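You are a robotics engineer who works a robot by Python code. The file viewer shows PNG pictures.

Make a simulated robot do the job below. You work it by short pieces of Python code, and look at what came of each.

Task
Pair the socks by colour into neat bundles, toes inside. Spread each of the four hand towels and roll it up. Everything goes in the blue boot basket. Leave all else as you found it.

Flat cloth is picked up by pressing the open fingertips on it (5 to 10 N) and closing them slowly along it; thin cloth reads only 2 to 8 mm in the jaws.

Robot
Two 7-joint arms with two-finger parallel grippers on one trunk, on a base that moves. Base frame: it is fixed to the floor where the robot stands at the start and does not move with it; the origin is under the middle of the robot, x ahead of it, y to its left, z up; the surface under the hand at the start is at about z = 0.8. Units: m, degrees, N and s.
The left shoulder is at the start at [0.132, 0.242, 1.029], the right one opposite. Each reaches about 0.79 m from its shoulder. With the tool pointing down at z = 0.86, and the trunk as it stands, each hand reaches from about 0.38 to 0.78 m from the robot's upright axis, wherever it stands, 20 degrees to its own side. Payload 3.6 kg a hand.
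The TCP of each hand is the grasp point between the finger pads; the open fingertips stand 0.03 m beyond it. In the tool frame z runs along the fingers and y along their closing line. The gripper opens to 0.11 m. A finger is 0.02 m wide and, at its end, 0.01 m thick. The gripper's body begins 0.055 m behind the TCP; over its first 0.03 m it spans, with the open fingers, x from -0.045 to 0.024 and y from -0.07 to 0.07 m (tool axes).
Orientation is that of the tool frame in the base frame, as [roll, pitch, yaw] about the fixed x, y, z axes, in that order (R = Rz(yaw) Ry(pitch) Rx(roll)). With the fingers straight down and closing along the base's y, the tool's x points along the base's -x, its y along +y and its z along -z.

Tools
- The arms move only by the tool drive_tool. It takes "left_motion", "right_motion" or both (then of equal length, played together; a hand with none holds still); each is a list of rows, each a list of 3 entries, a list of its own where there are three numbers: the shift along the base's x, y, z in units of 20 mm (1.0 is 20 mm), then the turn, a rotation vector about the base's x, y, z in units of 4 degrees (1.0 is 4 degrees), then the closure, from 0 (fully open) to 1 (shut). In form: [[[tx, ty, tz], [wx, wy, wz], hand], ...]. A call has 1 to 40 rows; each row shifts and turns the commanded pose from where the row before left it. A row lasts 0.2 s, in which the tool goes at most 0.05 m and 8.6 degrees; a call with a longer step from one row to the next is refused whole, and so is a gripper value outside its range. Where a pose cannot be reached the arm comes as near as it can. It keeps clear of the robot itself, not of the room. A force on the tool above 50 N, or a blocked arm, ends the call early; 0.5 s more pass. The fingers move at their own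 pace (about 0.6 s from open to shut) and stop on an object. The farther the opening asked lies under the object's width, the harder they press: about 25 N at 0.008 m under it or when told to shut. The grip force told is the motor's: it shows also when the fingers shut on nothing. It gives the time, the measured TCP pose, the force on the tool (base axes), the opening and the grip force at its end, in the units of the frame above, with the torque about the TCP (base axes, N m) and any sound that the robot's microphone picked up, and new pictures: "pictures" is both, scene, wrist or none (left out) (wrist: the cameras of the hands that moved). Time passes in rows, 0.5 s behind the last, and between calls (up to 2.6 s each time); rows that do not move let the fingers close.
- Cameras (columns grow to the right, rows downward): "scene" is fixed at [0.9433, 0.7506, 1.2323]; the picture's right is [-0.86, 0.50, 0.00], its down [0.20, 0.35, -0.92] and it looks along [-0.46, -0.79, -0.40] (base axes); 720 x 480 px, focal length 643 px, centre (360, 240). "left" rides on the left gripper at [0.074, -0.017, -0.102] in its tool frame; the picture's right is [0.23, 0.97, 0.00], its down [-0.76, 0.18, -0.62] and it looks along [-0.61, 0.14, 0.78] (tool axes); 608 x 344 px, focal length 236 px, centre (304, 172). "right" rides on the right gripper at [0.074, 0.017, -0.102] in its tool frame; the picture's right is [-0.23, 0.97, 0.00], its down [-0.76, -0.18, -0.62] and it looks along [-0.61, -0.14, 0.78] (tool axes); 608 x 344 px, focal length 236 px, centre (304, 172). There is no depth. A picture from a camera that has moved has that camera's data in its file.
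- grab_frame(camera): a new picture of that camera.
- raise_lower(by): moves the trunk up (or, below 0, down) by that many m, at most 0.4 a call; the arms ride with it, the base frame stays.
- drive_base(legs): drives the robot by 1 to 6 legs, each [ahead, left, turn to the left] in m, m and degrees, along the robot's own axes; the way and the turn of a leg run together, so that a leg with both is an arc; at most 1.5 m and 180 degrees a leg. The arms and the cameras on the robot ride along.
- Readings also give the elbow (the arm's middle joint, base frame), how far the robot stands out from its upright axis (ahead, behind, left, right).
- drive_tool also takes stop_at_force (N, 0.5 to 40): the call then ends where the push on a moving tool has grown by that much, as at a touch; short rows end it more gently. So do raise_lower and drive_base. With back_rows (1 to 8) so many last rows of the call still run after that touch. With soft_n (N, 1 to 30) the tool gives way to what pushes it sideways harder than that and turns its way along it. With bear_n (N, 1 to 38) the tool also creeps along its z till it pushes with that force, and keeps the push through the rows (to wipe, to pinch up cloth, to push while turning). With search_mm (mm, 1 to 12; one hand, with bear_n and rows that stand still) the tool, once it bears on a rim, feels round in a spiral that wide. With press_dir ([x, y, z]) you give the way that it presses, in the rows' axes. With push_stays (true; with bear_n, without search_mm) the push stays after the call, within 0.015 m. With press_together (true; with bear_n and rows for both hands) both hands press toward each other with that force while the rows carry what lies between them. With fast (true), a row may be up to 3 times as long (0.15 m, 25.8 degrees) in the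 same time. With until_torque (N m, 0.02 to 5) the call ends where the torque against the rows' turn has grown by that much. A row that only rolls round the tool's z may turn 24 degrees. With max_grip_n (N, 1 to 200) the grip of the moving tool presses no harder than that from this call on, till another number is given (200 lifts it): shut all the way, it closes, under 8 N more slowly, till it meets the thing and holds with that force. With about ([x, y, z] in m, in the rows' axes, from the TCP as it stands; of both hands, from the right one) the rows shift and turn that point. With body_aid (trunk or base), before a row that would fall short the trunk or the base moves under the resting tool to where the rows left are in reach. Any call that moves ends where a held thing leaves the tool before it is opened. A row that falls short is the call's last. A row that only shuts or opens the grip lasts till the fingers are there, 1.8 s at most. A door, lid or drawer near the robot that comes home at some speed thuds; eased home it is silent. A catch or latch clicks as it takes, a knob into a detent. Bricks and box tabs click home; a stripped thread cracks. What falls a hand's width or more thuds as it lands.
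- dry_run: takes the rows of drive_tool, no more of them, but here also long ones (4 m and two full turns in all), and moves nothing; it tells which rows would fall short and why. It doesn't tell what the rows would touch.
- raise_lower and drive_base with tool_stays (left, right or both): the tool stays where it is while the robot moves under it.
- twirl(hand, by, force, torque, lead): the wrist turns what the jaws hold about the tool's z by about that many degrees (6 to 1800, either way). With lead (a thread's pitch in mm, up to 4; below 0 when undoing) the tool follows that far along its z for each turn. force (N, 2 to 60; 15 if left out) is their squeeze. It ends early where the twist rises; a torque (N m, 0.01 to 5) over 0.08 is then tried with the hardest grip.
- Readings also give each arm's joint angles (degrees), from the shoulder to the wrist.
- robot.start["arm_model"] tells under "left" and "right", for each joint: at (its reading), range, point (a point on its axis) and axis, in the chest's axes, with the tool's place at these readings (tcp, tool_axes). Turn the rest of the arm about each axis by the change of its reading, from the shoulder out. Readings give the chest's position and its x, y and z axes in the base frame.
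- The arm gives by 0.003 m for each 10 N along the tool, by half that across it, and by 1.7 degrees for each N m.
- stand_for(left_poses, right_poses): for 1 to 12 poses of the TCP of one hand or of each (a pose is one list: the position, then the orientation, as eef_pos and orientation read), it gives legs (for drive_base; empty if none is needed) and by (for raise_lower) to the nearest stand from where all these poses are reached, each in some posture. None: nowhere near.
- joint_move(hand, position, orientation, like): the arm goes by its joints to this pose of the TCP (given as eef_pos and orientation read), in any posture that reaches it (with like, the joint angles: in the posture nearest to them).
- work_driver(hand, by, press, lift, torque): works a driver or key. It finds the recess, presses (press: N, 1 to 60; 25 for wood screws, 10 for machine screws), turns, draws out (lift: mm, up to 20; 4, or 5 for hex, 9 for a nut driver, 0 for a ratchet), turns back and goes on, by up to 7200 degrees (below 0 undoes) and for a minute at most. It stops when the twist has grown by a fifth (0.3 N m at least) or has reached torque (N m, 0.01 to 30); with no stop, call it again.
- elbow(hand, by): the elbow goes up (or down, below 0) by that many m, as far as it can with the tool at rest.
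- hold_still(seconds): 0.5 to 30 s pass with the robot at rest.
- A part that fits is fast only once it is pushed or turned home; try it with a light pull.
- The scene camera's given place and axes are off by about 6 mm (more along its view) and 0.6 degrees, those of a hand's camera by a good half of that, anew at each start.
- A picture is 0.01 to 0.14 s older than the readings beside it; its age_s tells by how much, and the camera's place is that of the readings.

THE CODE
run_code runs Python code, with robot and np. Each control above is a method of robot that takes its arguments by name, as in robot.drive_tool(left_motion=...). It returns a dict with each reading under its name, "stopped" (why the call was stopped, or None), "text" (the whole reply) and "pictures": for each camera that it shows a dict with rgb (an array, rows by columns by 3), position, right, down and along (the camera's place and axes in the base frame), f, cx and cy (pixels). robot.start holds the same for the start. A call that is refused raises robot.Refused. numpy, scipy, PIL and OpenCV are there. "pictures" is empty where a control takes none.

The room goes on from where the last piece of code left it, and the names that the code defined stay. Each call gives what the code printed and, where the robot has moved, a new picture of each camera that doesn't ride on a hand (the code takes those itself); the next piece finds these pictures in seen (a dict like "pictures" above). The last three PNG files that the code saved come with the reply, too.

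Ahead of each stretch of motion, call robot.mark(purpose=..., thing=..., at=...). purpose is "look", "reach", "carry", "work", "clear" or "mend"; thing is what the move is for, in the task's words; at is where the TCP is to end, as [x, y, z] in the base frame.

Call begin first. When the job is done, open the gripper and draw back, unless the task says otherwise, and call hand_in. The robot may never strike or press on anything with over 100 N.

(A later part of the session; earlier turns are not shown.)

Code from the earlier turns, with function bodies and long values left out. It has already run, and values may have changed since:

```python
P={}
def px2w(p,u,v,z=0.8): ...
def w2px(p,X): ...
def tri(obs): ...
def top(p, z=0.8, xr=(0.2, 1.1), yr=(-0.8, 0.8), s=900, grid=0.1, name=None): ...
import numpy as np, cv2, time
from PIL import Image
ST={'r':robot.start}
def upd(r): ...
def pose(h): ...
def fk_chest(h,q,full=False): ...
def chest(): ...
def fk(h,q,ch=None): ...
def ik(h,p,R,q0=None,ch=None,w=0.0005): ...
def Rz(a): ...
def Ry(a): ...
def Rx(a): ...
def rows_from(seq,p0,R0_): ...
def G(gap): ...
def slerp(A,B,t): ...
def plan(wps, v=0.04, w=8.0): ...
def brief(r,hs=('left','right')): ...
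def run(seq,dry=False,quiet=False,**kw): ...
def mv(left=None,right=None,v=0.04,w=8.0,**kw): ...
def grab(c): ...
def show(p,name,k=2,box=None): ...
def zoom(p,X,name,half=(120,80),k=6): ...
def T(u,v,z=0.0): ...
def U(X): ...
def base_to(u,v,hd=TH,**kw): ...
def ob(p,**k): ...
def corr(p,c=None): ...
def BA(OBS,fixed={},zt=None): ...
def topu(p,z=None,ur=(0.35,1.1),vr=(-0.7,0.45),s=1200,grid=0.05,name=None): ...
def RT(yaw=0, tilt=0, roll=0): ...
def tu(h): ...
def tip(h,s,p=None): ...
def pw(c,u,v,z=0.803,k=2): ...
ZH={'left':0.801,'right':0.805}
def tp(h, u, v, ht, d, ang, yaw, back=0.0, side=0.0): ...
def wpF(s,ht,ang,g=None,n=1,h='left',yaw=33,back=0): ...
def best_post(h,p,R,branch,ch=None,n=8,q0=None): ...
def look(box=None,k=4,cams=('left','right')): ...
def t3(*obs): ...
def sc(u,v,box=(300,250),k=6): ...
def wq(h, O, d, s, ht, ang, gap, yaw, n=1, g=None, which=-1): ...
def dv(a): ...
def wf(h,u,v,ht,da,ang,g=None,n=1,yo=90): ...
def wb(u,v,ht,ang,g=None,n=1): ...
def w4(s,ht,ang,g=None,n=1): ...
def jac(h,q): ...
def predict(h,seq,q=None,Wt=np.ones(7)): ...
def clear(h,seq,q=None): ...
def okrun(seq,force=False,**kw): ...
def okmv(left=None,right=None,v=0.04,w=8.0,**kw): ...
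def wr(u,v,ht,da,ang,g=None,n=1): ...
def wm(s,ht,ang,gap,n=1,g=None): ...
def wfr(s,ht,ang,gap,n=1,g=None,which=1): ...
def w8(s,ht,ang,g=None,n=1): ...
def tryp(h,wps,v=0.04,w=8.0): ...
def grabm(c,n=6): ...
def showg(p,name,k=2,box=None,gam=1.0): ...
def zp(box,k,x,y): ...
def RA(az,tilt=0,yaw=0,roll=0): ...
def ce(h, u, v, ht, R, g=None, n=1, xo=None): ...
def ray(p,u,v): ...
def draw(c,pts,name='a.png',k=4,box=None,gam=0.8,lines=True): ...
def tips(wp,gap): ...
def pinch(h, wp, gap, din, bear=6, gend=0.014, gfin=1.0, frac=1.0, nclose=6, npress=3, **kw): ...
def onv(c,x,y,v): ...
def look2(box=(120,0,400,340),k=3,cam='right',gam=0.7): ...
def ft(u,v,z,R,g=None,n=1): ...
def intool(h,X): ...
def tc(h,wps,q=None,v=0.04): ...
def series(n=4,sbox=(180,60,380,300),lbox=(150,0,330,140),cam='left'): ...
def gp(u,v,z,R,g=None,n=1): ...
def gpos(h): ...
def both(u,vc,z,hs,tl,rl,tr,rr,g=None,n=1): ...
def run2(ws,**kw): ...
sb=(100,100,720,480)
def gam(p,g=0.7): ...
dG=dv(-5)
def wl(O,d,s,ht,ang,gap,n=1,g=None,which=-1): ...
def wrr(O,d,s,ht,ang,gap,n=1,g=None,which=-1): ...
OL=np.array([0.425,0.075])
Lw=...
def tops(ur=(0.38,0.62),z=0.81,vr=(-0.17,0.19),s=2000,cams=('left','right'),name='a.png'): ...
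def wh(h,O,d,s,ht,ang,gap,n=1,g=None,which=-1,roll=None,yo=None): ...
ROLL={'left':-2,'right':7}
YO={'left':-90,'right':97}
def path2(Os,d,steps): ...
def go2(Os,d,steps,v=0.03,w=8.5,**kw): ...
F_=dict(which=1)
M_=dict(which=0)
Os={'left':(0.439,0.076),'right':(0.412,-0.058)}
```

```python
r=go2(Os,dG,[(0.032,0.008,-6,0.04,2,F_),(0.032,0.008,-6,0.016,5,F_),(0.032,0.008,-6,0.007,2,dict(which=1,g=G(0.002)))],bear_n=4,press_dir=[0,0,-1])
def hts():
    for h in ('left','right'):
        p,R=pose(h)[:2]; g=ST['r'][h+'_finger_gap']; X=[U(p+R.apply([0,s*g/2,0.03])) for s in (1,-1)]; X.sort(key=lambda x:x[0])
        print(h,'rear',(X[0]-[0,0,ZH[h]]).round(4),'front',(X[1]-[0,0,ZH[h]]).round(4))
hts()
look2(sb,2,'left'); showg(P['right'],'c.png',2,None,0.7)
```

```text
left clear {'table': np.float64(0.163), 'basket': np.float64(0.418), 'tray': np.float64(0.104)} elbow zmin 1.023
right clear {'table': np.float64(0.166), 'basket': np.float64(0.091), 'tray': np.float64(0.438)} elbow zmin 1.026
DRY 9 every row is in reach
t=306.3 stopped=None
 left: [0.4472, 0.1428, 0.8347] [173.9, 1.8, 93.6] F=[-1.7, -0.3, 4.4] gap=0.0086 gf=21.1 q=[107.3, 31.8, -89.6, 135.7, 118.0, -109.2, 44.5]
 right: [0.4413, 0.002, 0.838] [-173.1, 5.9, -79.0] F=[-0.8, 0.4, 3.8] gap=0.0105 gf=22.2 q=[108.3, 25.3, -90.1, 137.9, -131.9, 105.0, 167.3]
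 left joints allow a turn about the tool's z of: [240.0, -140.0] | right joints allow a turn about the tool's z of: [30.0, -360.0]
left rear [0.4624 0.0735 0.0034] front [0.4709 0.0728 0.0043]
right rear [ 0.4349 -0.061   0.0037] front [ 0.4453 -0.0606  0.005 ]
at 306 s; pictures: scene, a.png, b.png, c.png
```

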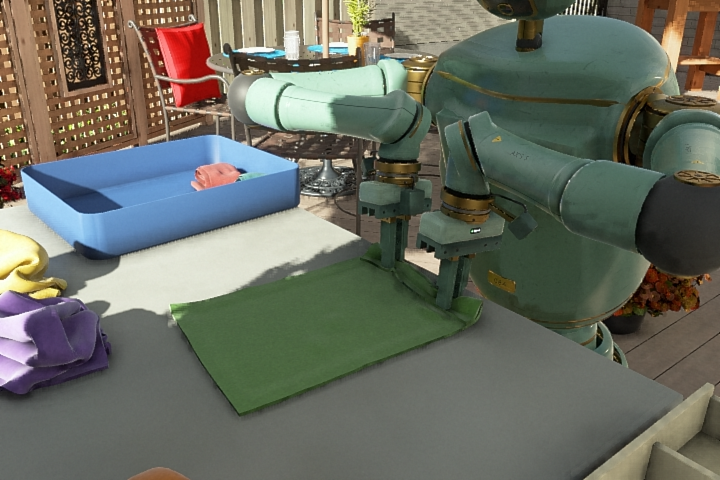

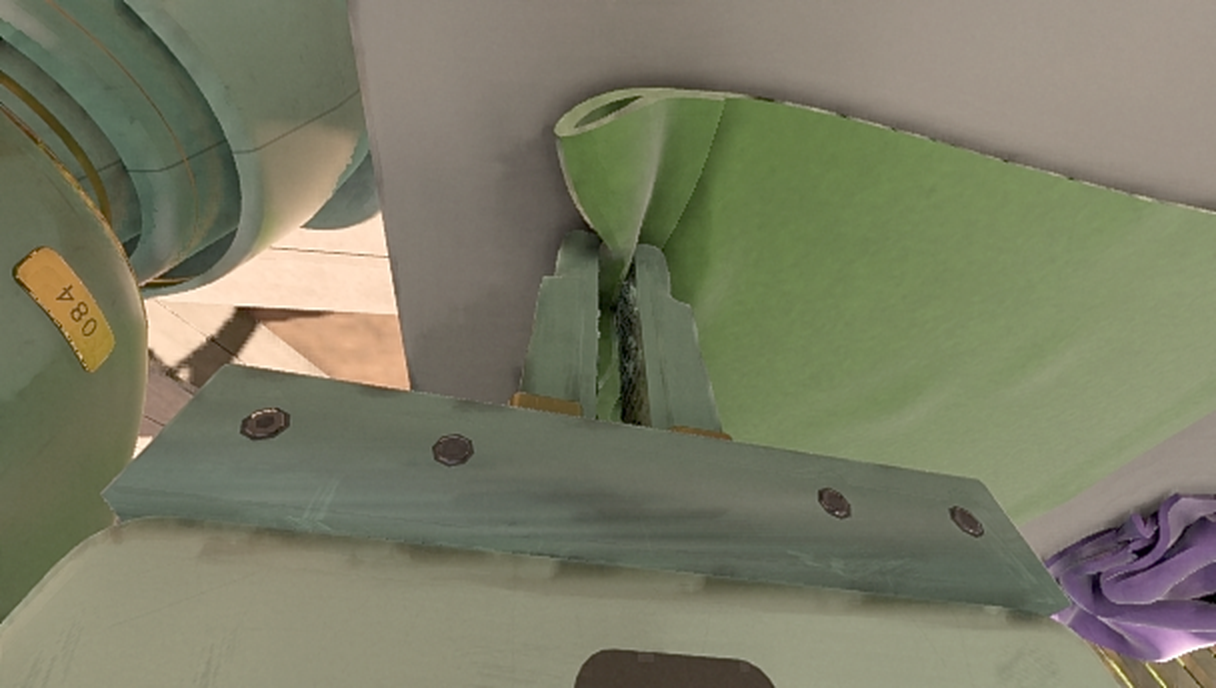

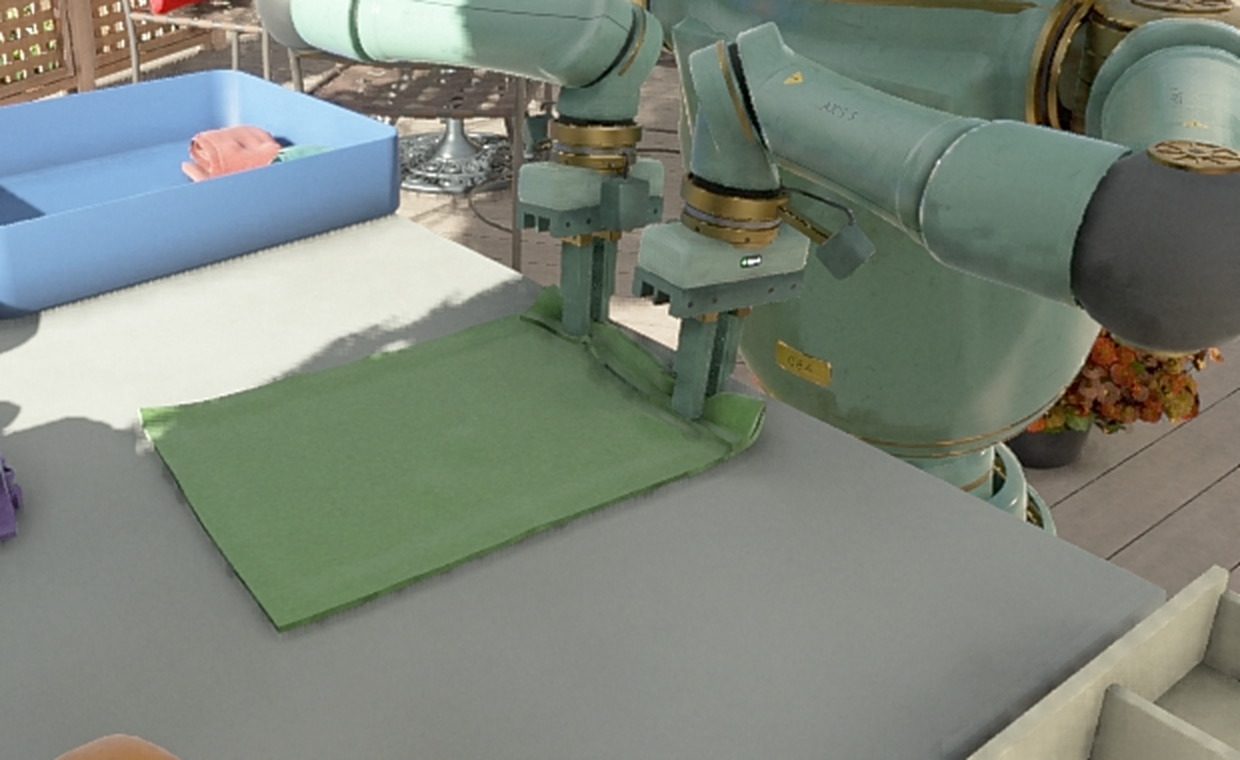

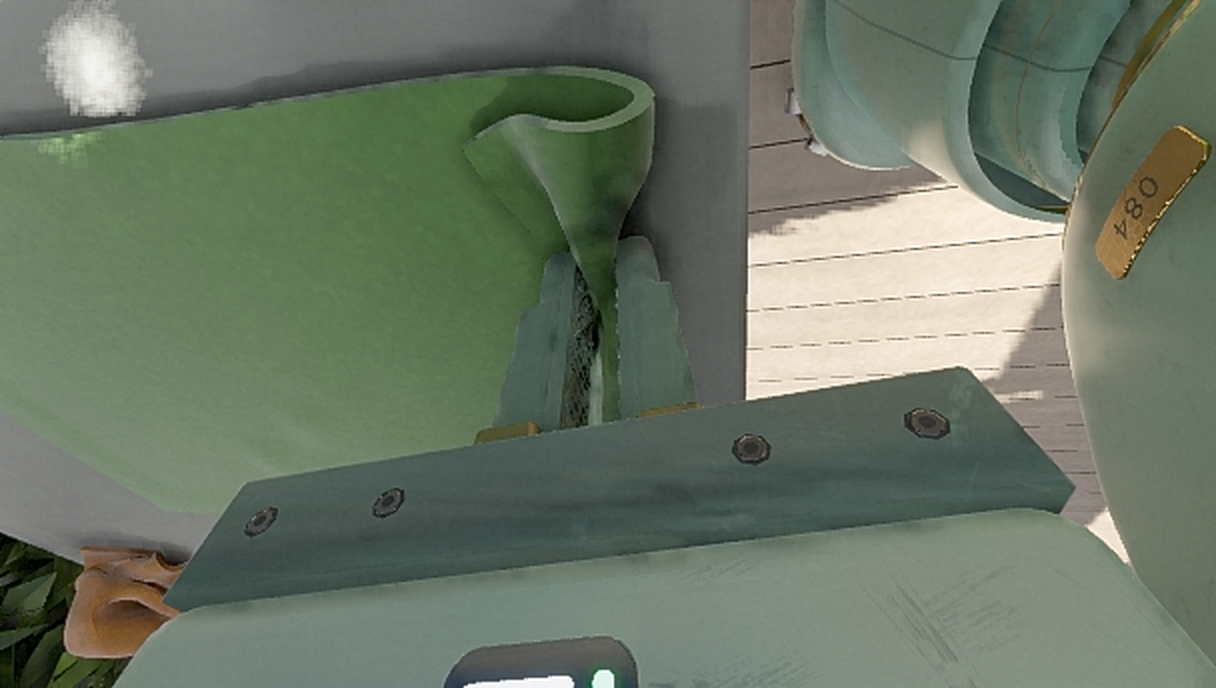

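```python
K=dict(which=0,g=G(0.002))
r=go2(Os,dG,[(0.032,0.022,2,0.009,1,K),(0.052,0.032,14,0.009,1,K),(0.072,0.027,24,0.009,1,K),(0.077,0.018,28,0.009,1,K),(0.107,0.016,28,0.032,3,F_),(0.12,0.028,22,0.036,1,F_),(0.07,0.05,0,0.042,3,M_)])
look2(sb,2,'left'); showg(P['right'],'c.png',2,None,0.7)
```

```text
left clear {'table': np.float64(0.153), 'basket': np.float64(0.398), 'tray': np.float64(0.112)} elbow zmin 1.023
right clear {'table': np.float64(0.146), 'basket': np.float64(0.071), 'tray': np.float64(0.447)} elbow zmin 1.006
DRY 13 every row is in reach
t=309.7 stopped=None
 left: [0.4925, 0.1461, 0.8801] [180.0, 2.2, 93.4] F=[-0.1, 0.0, -0.5] gap=0.0403 gf=0.1 q=[112.5, 31.3, -85.7, 122.1, 132.7, -111.4, 32.5]
 right: [0.4869, 0.0055, 0.8844] [-179.1, 7.4, -79.3] F=[-0.4, -0.2, -0.2] gap=0.0426 gf=0.0 q=[111.8, 29.0, -83.7, 126.3, -118.0, 105.7, 151.9]
 left joints allow a turn about the tool's z of: [240.0, -200.0] | right joints allow a turn about the tool's z of: [50.0, -330.0]
at 310 s; pictures: scene, a.png, b.png, c.png
```

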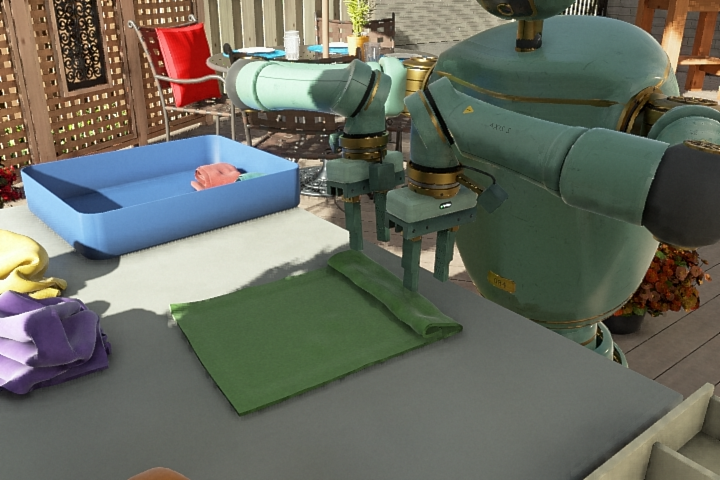

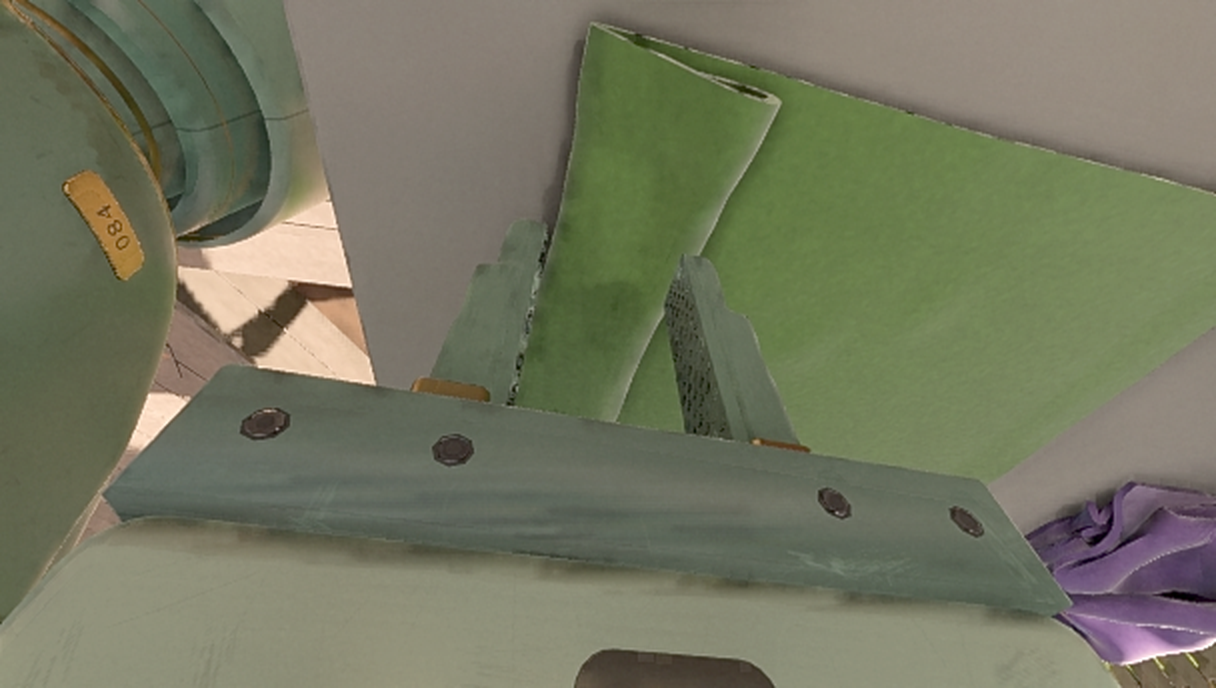

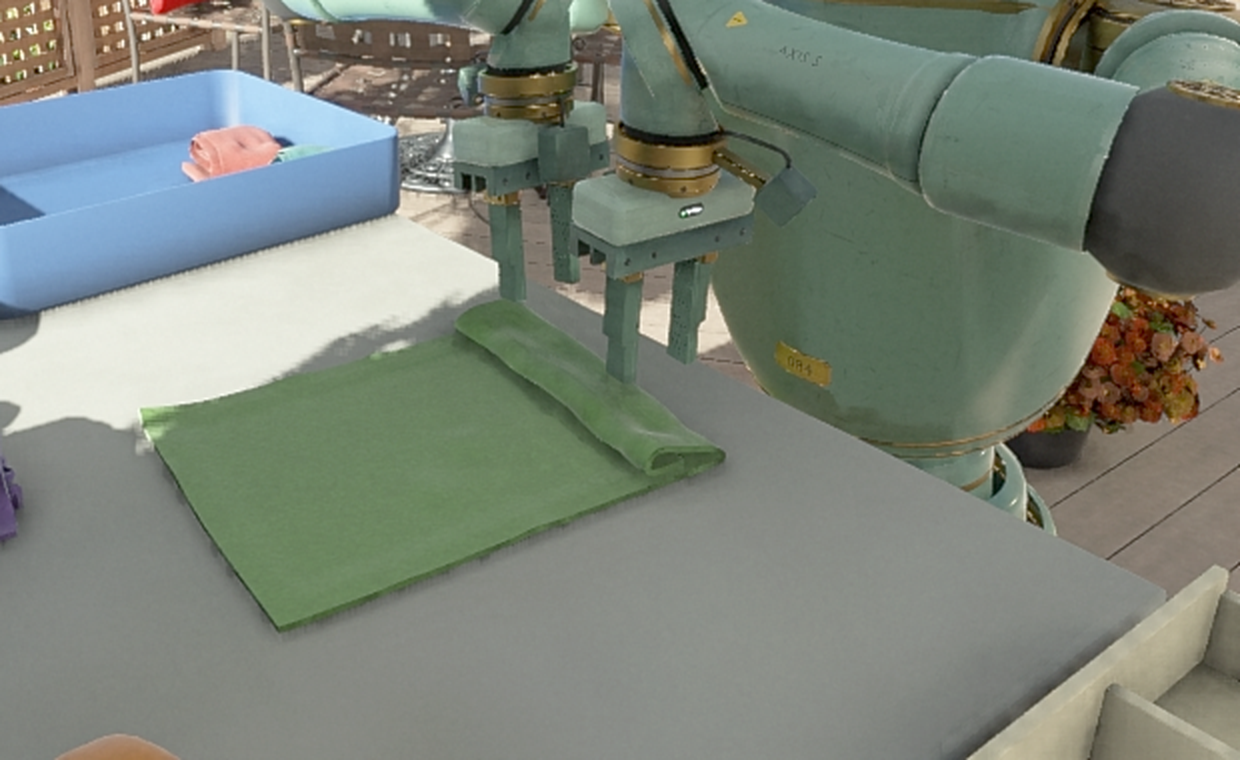

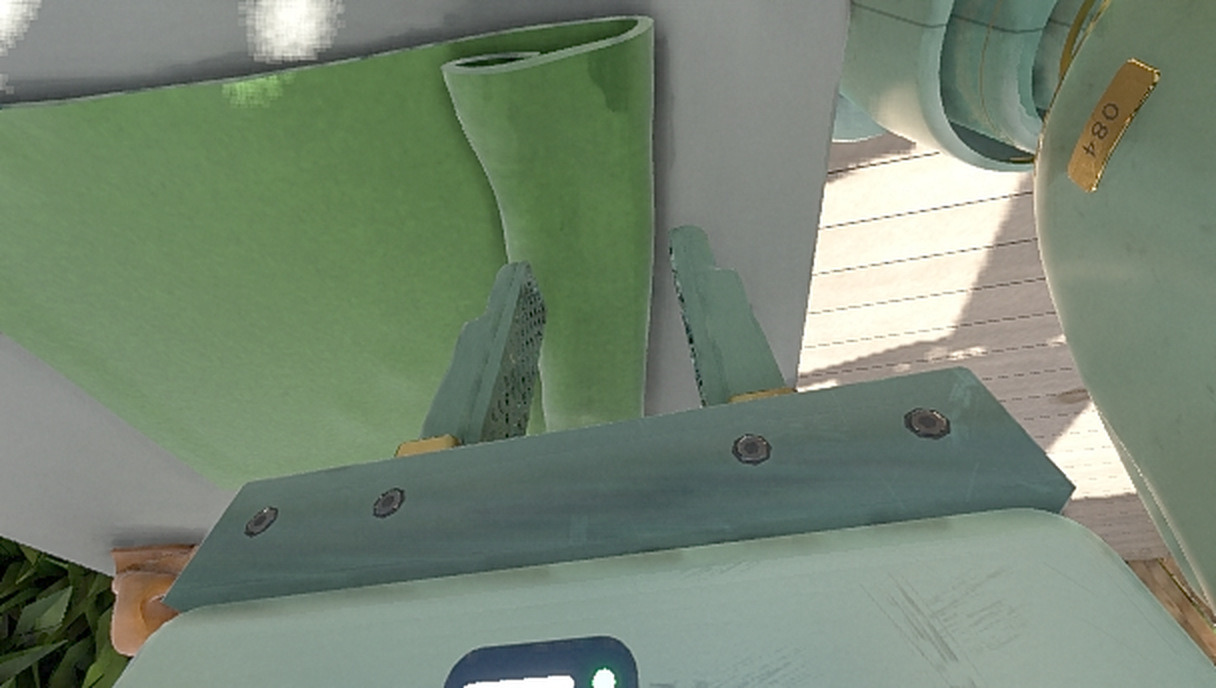

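```python
def rear(h,vs,u0,u1,z=0.808,thr=0.33):
    p=corr(P[h]); hsv=cv2.cvtColor(np.ascontiguousarray(p['rgb']),cv2.COLOR_RGB2HSV).astype(float); out=[]
    us=np.arange(u0,u1,0.0005)
    for v in vs:
        X=np.array([T(u,v,z) for u in us]); uv,a=w2px(p,X)
        s=cv2.remap(hsv[...,1].astype('f4'),(uv[:,0]-0.5).astype('f4')[None],(uv[:,1]-0.5).astype('f4')[None],cv2.INTER_LINEAR)[0]/255
        m=np.convolve(s>thr,np.ones(12),'valid')>=12
        out.append(round(us[np.argmax(m)],4) if m.any() else None)
    return out
print(rear('left',[0.12,0.105,0.09,0.08,0.07],0.43,0.6),rear('right',[-0.105,-0.09,-0.075,-0.065,-0.055],0.43,0.6))
for c,pts in [('left',[(780,103),(715,230)]),('right',[(445,68),(500,210)])]:
    for p in pts: print(c,p,pw(c,*p,0.815).round(3))
tops((0.42,0.64),0.808)
```

```text
[np.float64(0.4975), np.float64(0.496), np.float64(0.496), np.float64(0.4945), np.float64(0.4935)] [np.float64(0.459), np.float64(0.461), np.float64(0.463), np.float64(0.464), np.float64(0.465)]
left (780, 103) [0.56  0.115 0.815]
left (715, 230) [0.552 0.069 0.815]
right (445, 68) [ 0.518 -0.116  0.815]
right (500, 210) [ 0.519 -0.069  0.815]
at 310 s; pictures: a.png
```

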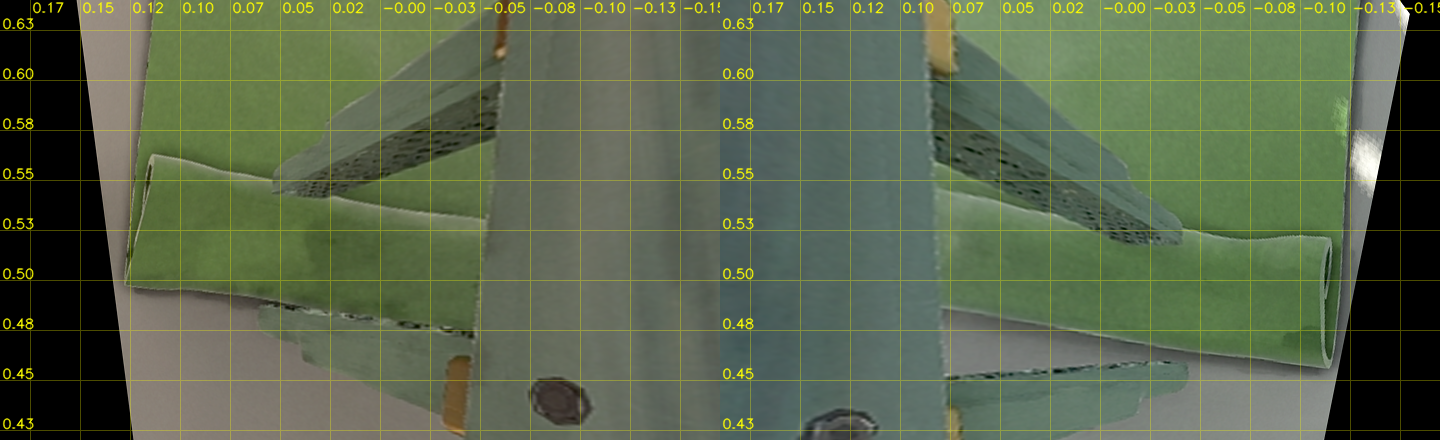

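```python
def flip(Os,d,bite=0.033,hf=0.009,a0=-9,th=0.012,send=0.08,hend=0.022,a1=26,nxt=0.055,hnext=0.052,anext=None,hover=True,pre=0.035,**kw):
    gap=bite+0.009; K=dict(which=0,g=G(max(th-0.007,0.001))); s0=bite-th/2
    st=[(bite,hf+0.022,a0,gap,1,F_),(bite,hf,a0,gap,2,F_),(bite,hf,a0*0.8,th+0.006,4,F_),(bite,hf,a0*0.8,th,2,dict(which=1,g=K['g'])),
        (s0+0.1*(send-s0),hend+0.004,a0+0.25*(a1-a0),th,1,K),(s0+0.5*(send-s0),hend+0.016,a0+0.55*(a1-a0),th,1,K),(s0+0.9*(send-s0),hend+0.010,a0+0.85*(a1-a0),th,1,K),(send,hend,a1,th,1,K),
        (send+th/2+0.025,hend-0.003,a1,th+0.024,3,F_),(send+th/2+0.038,hend+0.012,a1-6,th+0.028,1,F_)]
    if hover: st.append((nxt+0.015,hnext,a0+5 if anext is None else anext,gap,3,M_))
    return go2(Os,d,st,v=0.032,**kw)
dG=dv(-6); YO['right']=93; ROLL['right']=5
Os={'left':(0.4935,0.068),'right':(0.4645,-0.063)}
robot.mark(purpose='work',thing='green hand towel (roll)',at=list(map(float,T(0.57,0.062,0.85))))
r=flip(Os,dG)
look2(sb,2,'left'); showg(P['right'],'c.png',2,None,0.7)
print(rear('left',[0.105,0.09,0.08,0.07,0.06],0.48,0.7),rear('right',[-0.11,-0.09,-0.08,-0.07,-0.06],0.48,0.7))
```

```text
left clear {'table': np.float64(0.157), 'basket': np.float64(0.391), 'tray': np.float64(0.098)} elbow zmin 1.017
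right clear {'table': np.float64(0.164), 'basket': np.float64(0.092), 'tray': np.float64(0.434)} elbow zmin 1.026
DRY 23 every row is in reach
t=315.4 stopped=None
 left: [0.5462, 0.1448, 0.8826] [176.2, 1.8, 92.9] F=[0.1, -0.2, -0.6] gap=0.043 gf=0.1 q=[111.8, 28.4, -85.4, 112.4, 128.5, -112.4, 25.5]
 right: [0.5357, 0.0071, 0.8862] [-175.8, 4.4, -84.7] F=[-0.2, -0.2, -0.2] gap=0.0433 gf=0.0 q=[114.7, 27.9, -87.4, 118.5, -121.0, 106.7, 150.1]
 left joints allow a turn about the tool's z of: [230.0, -200.0] | right joints allow a turn about the tool's z of: [50.0, -330.0]
[np.float64(0.5255), np.float64(0.5245), np.float64(0.5235), np.float64(0.5225), np.float64(0.5215)] [np.float64(0.503), np.float64(0.4875), np.float64(0.4895), np.float64(0.491), np.float64(0.4925)]
at 315 s; pictures: scene, a.png, b.png, c.png
```

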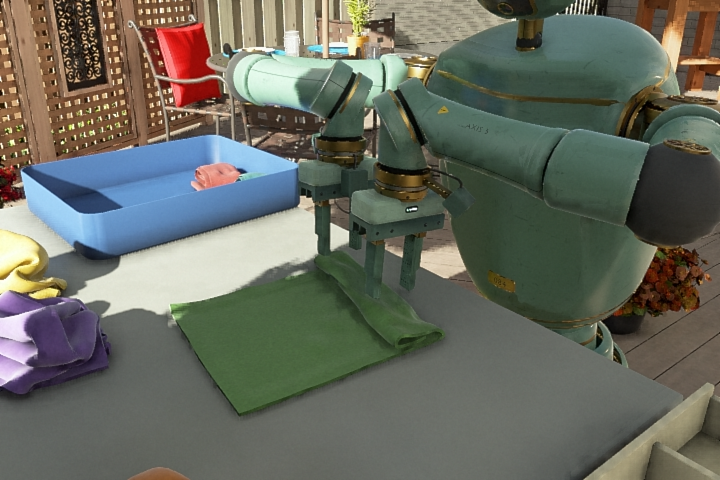

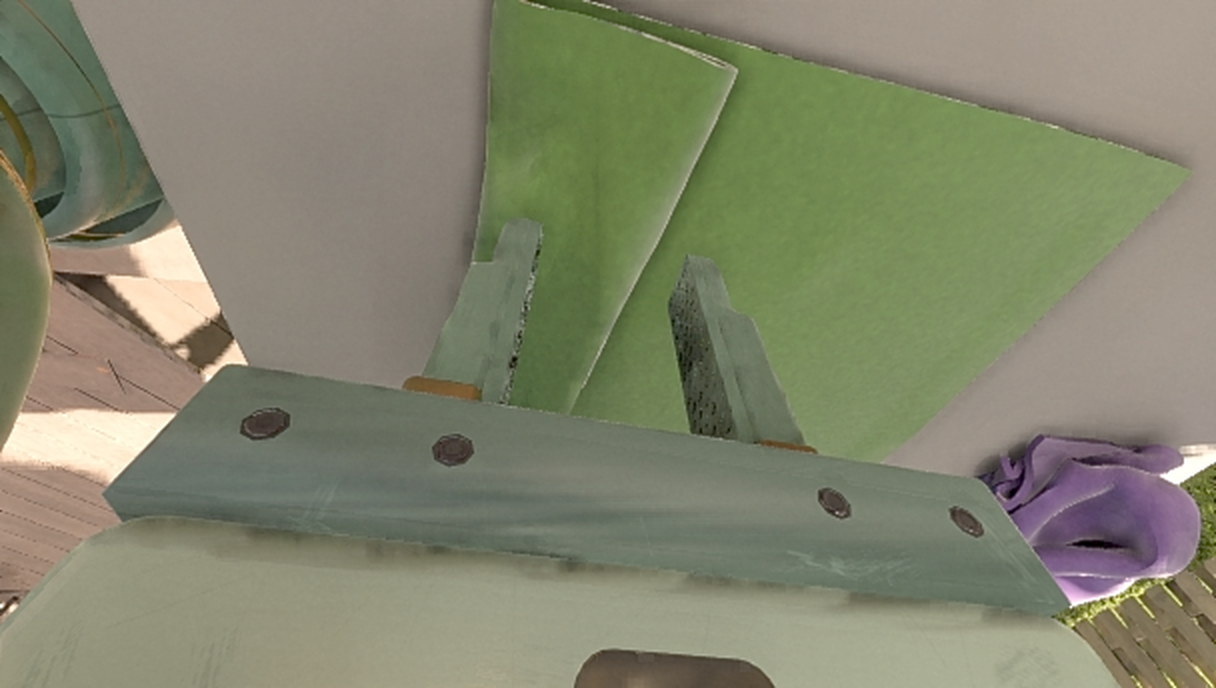

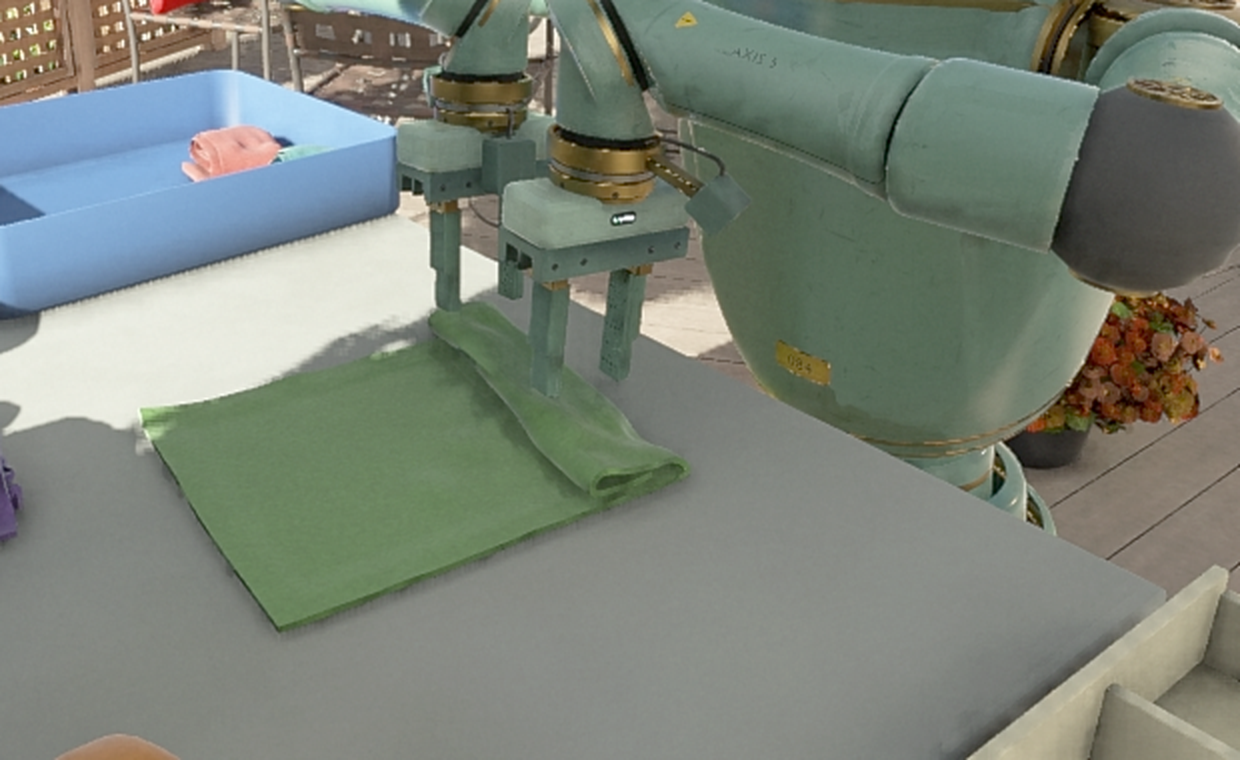

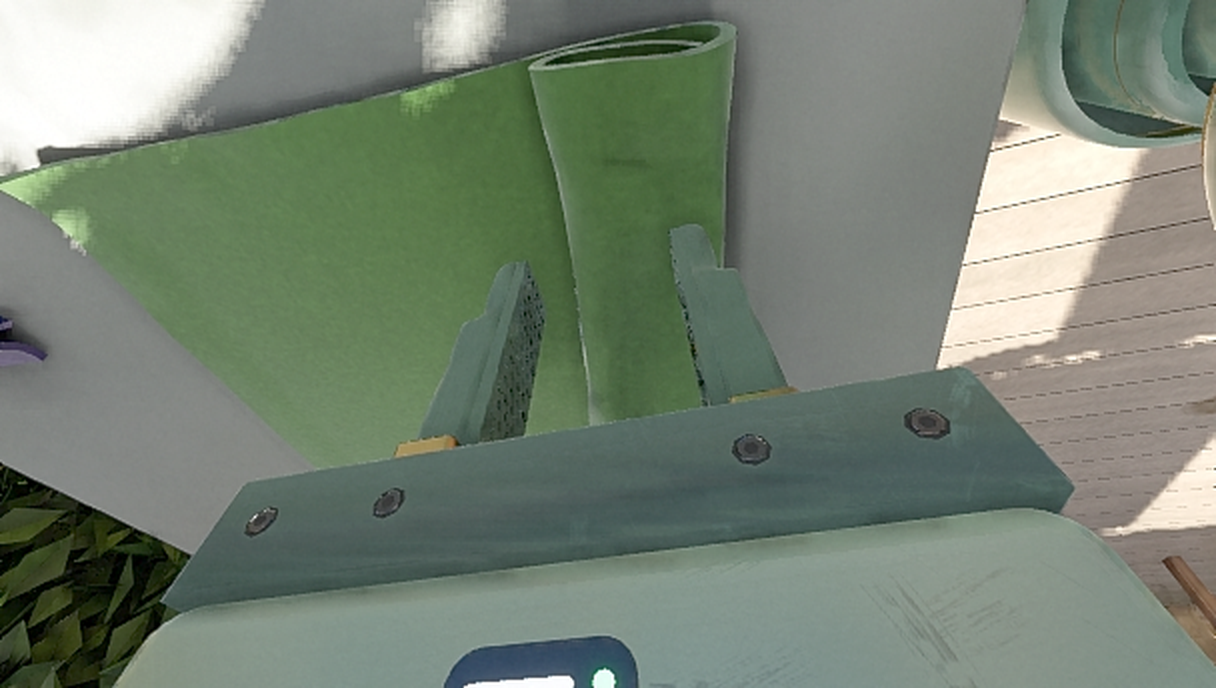

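```python
for c,pts in [('left',[(737,70),(665,230),(580,400)]),('right',[(531,68),(572,260),(590,420)])]:
    for p in pts: print(c,p,pw(c,*p,0.815).round(3))
for c in ['scene','left','right']: P[c]=grabm(c,3)
tops((0.46,0.66),0.812)
showg(P['scene'],'b.png',10,(370,310,460,370),0.6); showg(P['right'],'c.png',8,(250,0,380,60),0.7)
```

```text
left (737, 70) [0.603 0.112 0.815]
left (665, 230) [0.591 0.056 0.815]
left (580, 400) [ 0.566 -0.042  0.815]
right (531, 68) [ 0.542 -0.12   0.815]
right (572, 260) [ 0.554 -0.052  0.815]
right (590, 420) [0.58  0.049 0.815]
at 315 s; pictures: a.png, b.png, c.png
```

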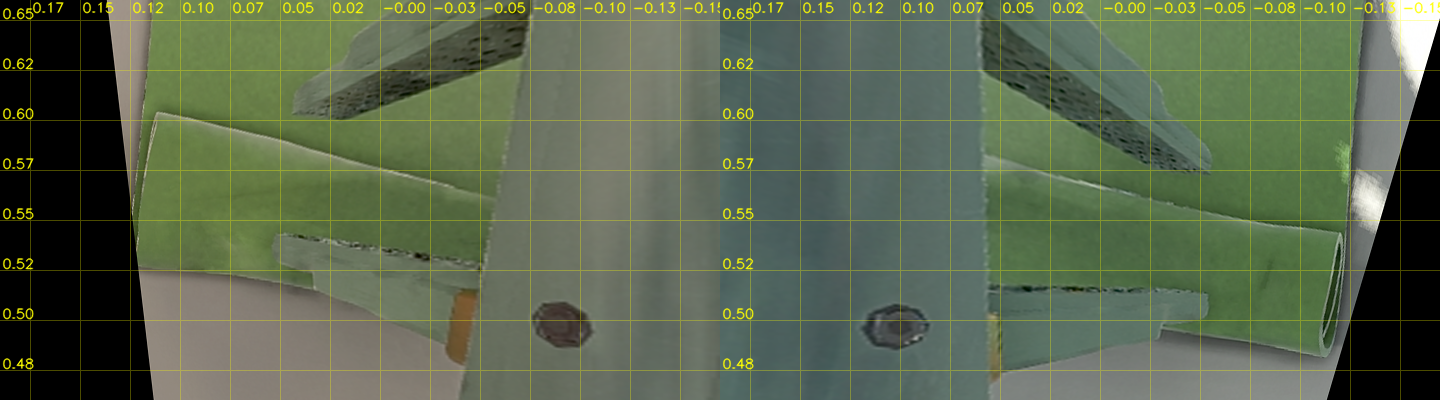

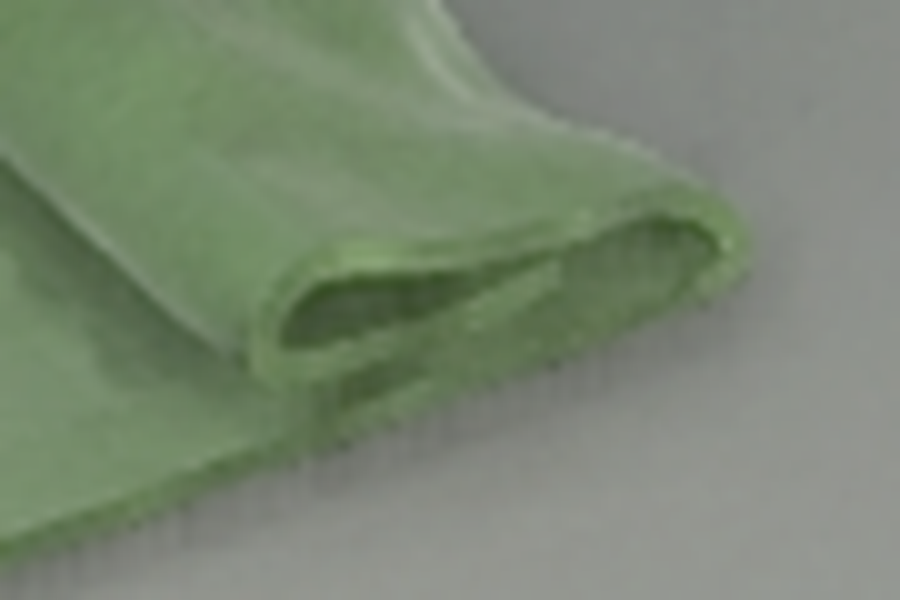

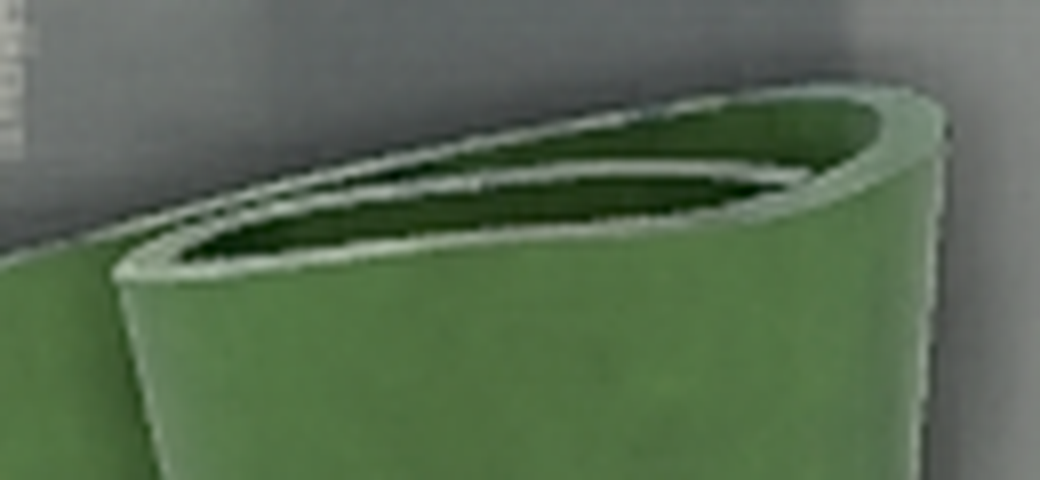

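```python
def grip(Os,d,n,bite=0.033,back=0.010,hr=-0.0008,appr=True,th=None,**kw):
    hf=-0.003+0.0035*n; gap=bite+back; th=th or 0.0036*n+0.001
    a0=-np.degrees(np.arcsin((hf-hr)/gap)); a1=a0-6; gap=gap/np.cos(np.radians(a0))
    st=([(bite,hf+0.024,a0,gap,1,F_)] if appr else [])+[(bite,hf,a0,gap,2,F_),(bite,hf-0.0005,a0-4,(gap+th)/2,2,F_),(bite,hf-0.0005,a1,th+0.004,2,F_),(bite,hf,a1,th,2,dict(which=1,g=G(max(th-0.007,0.001))))]
    ST['flip']=dict(th=th,a=a1,s0=bite-th/2,g=G(max(th-0.007,0.001)))
    return st
def turn(send=0.085,hend=0.022,a1=22,nxt=0.06,hnext=0.055,anext=-10,hover=True,gap=0.045):
    f=ST['flip']; th,a0,s0=f['th'],f['a'],f['s0']; K=dict(which=0,g=f['g'])
    st=[(s0+0.1*(send-s0),hend+0.004,a0+0.2*(a1-a0),th,1,K),(s0+0.45*(send-s0),hend+0.018,a0+0.45*(a1-a0),th,1,K),(s0+0.8*(send-s0),hend+0.014,a0+0.7*(a1-a0),th,1,K),(send,hend+0.003,a0+0.88*(a1-a0),th,1,K),(send,hend,a1,th,1,K),
        (send+th/2+0.025,hend-0.003,a1,th+0.024,3,F_),(send+th/2+0.038,hend+0.012,a1-6,th+0.028,1,F_)]
    if hover: st.append((nxt+0.015,hnext,anext,gap,3,M_))
    return st
Os={'left':(0.5225,0.065),'right':(0.4905,-0.068)}
robot.mark(purpose='work',thing='green hand towel (roll)',at=list(map(float,T(0.60,0.058,0.85))))
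r=go2(Os,dG,grip(Os,dG,3),v=0.032); hts()
look2(sb,2,'left'); showg(P['right'],'c.png',2,None,0.7)
```

```text
left clear {'table': np.float64(0.15), 'basket': np.float64(0.408), 'tray': np.float64(0.092)} elbow zmin 1.01
right clear {'table': np.float64(0.159), 'basket': np.float64(0.102), 'tray': np.float64(0.433)} elbow zmin 1.038
DRY 10 every row is in reach
t=317.8 stopped=None
 left: [0.5249, 0.1441, 0.8365] [162.7, 2.4, 92.4] F=[-0.7, -1.0, 1.3] gap=0.0105 gf=16.7 q=[105.2, 31.5, -88.6, 127.4, 104.9, -108.2, 35.0]
 right: [0.5137, 0.0043, 0.84] [-162.7, 4.4, -84.5] F=[-1.5, -0.1, 4.3] gap=0.0113 gf=19.9 q=[113.0, 26.7, -95.6, 131.3, -139.6, 103.7, 166.8]
 left joints allow a turn about the tool's z of: [230.0, -140.0] | right joints allow a turn about the tool's z of: [30.0, -360.0]
left rear [0.5443 0.0623 0.0053] front [0.5543 0.0614 0.0084]
right rear [ 0.5122 -0.0704  0.0058] front [ 0.523  -0.0713  0.0091]
at 318 s; pictures: scene, a.png, b.png, c.png
```

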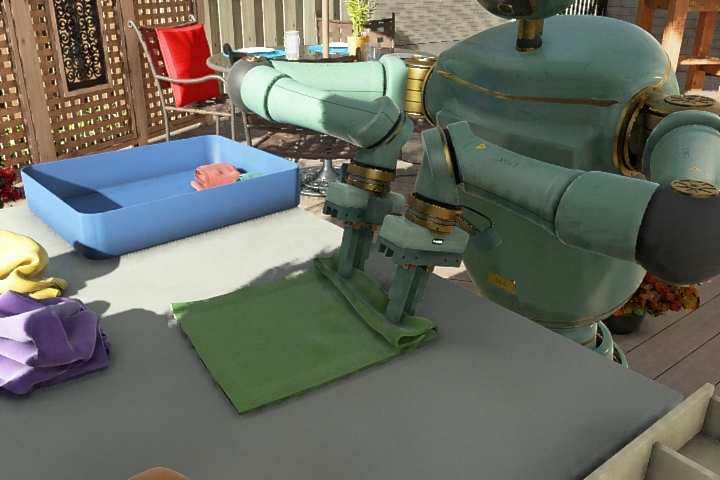

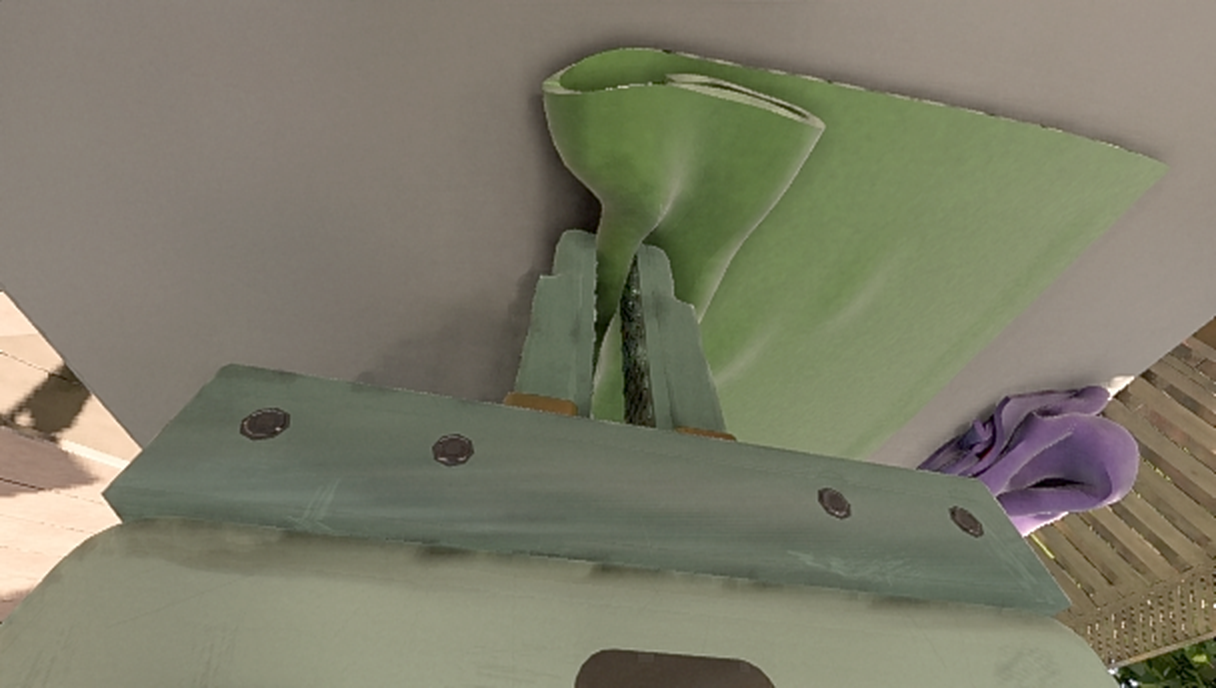

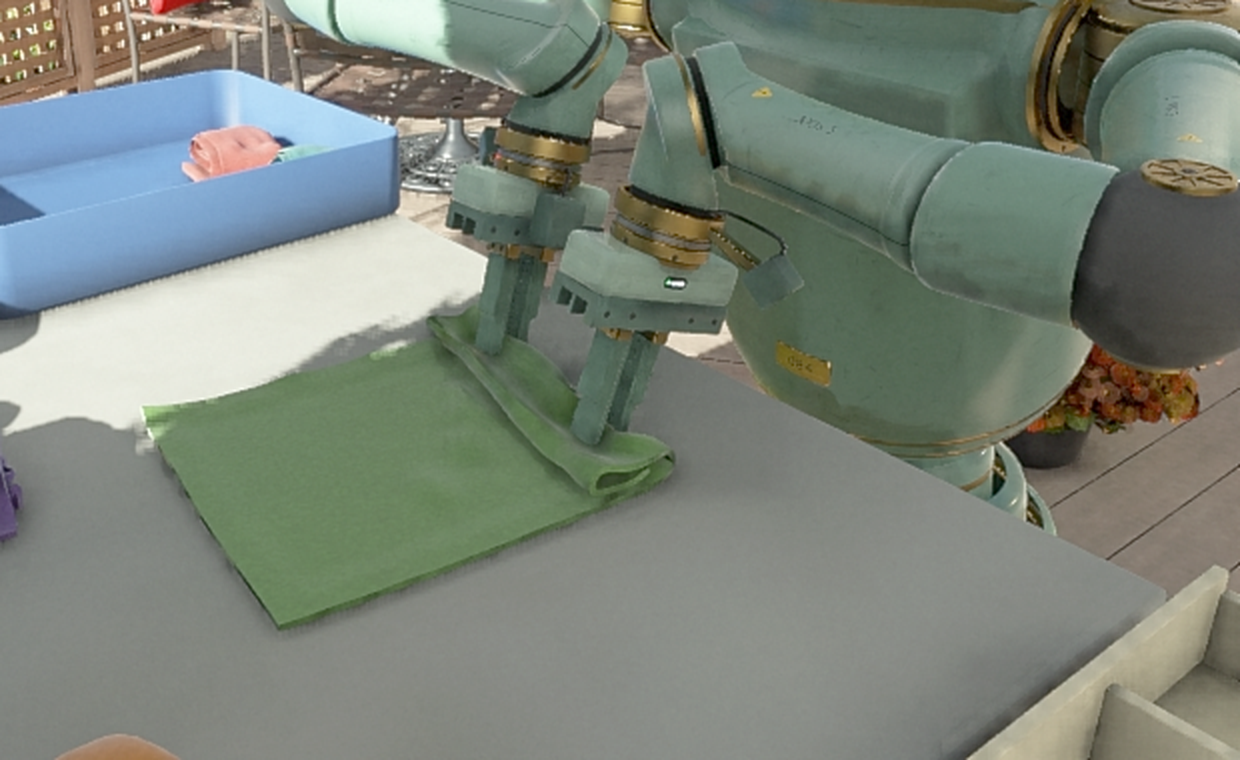

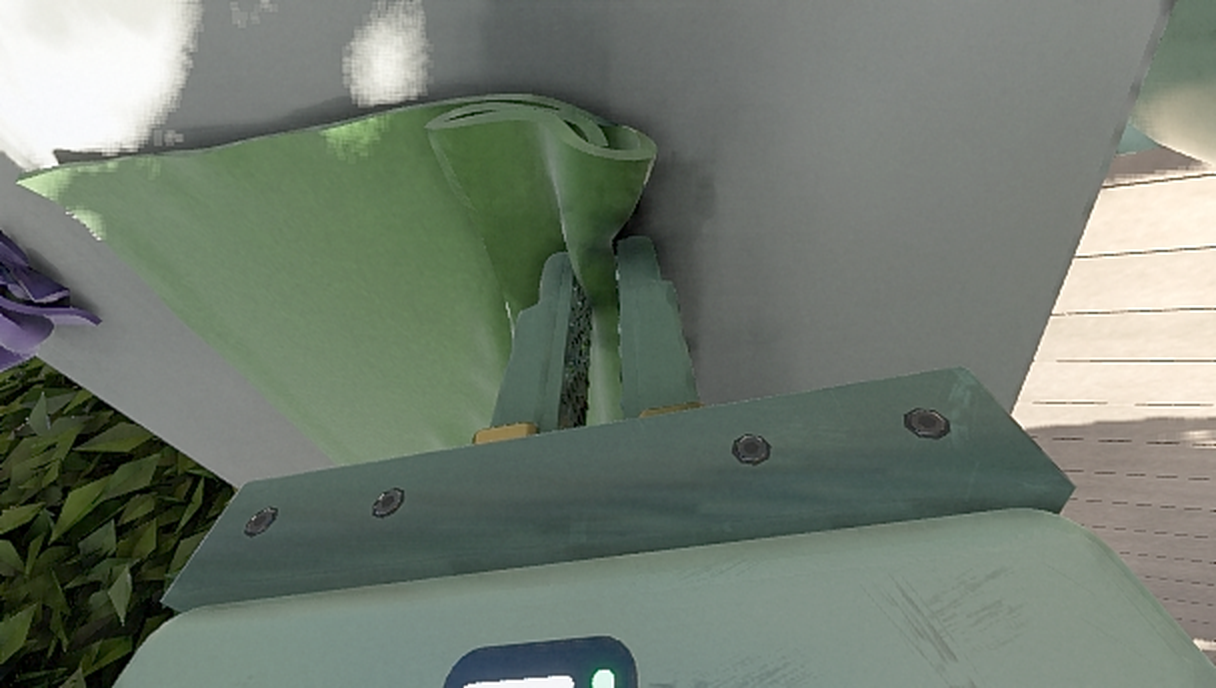

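```python
r=go2(Os,dG,turn(send=0.097,hend=0.025,a1=22,nxt=0.065),v=0.032)
look2(sb,2,'left'); showg(P['right'],'c.png',2,None,0.7)
print(rear('left',[0.10,0.09,0.08,0.07,0.06],0.52,0.7),rear('right',[-0.115,-0.10,-0.09,-0.08,-0.07],0.5,0.7))
```

```text
left clear {'table': np.float64(0.17), 'basket': np.float64(0.391), 'tray': np.float64(0.114)} elbow zmin 1.032
right clear {'table': np.float64(0.173), 'basket': np.float64(0.108), 'tray': np.float64(0.449)} elbow zmin 1.041
DRY 15 every row is in reach
t=321.4 stopped=None
 left: [0.5825, 0.1474, 0.8853] [170.1, 2.1, 92.6] F=[0.1, -0.3, -0.4] gap=0.0441 gf=0.1 q=[111.6, 27.7, -85.2, 108.7, 121.2, -110.3, 21.1]
 right: [0.571, 0.008, 0.8887] [-169.8, 4.3, -84.2] F=[-0.3, -0.3, 0.0] gap=0.0456 gf=0.1 q=[117.3, 28.1, -90.5, 115.5, -124.0, 103.5, 148.2]
 left joints allow a turn about the tool's z of: [220.0, -200.0] | right joints allow a turn about the tool's z of: [50.0, -330.0]
[np.float64(0.5915), np.float64(0.5905), np.float64(0.59), np.float64(0.59), np.float64(0.5875)] [np.float64(0.549), np.float64(0.5405), np.float64(0.543), np.float64(0.5455), np.float64(0.5475)]
at 321 s; pictures: scene, a.png, b.png, c.png
```

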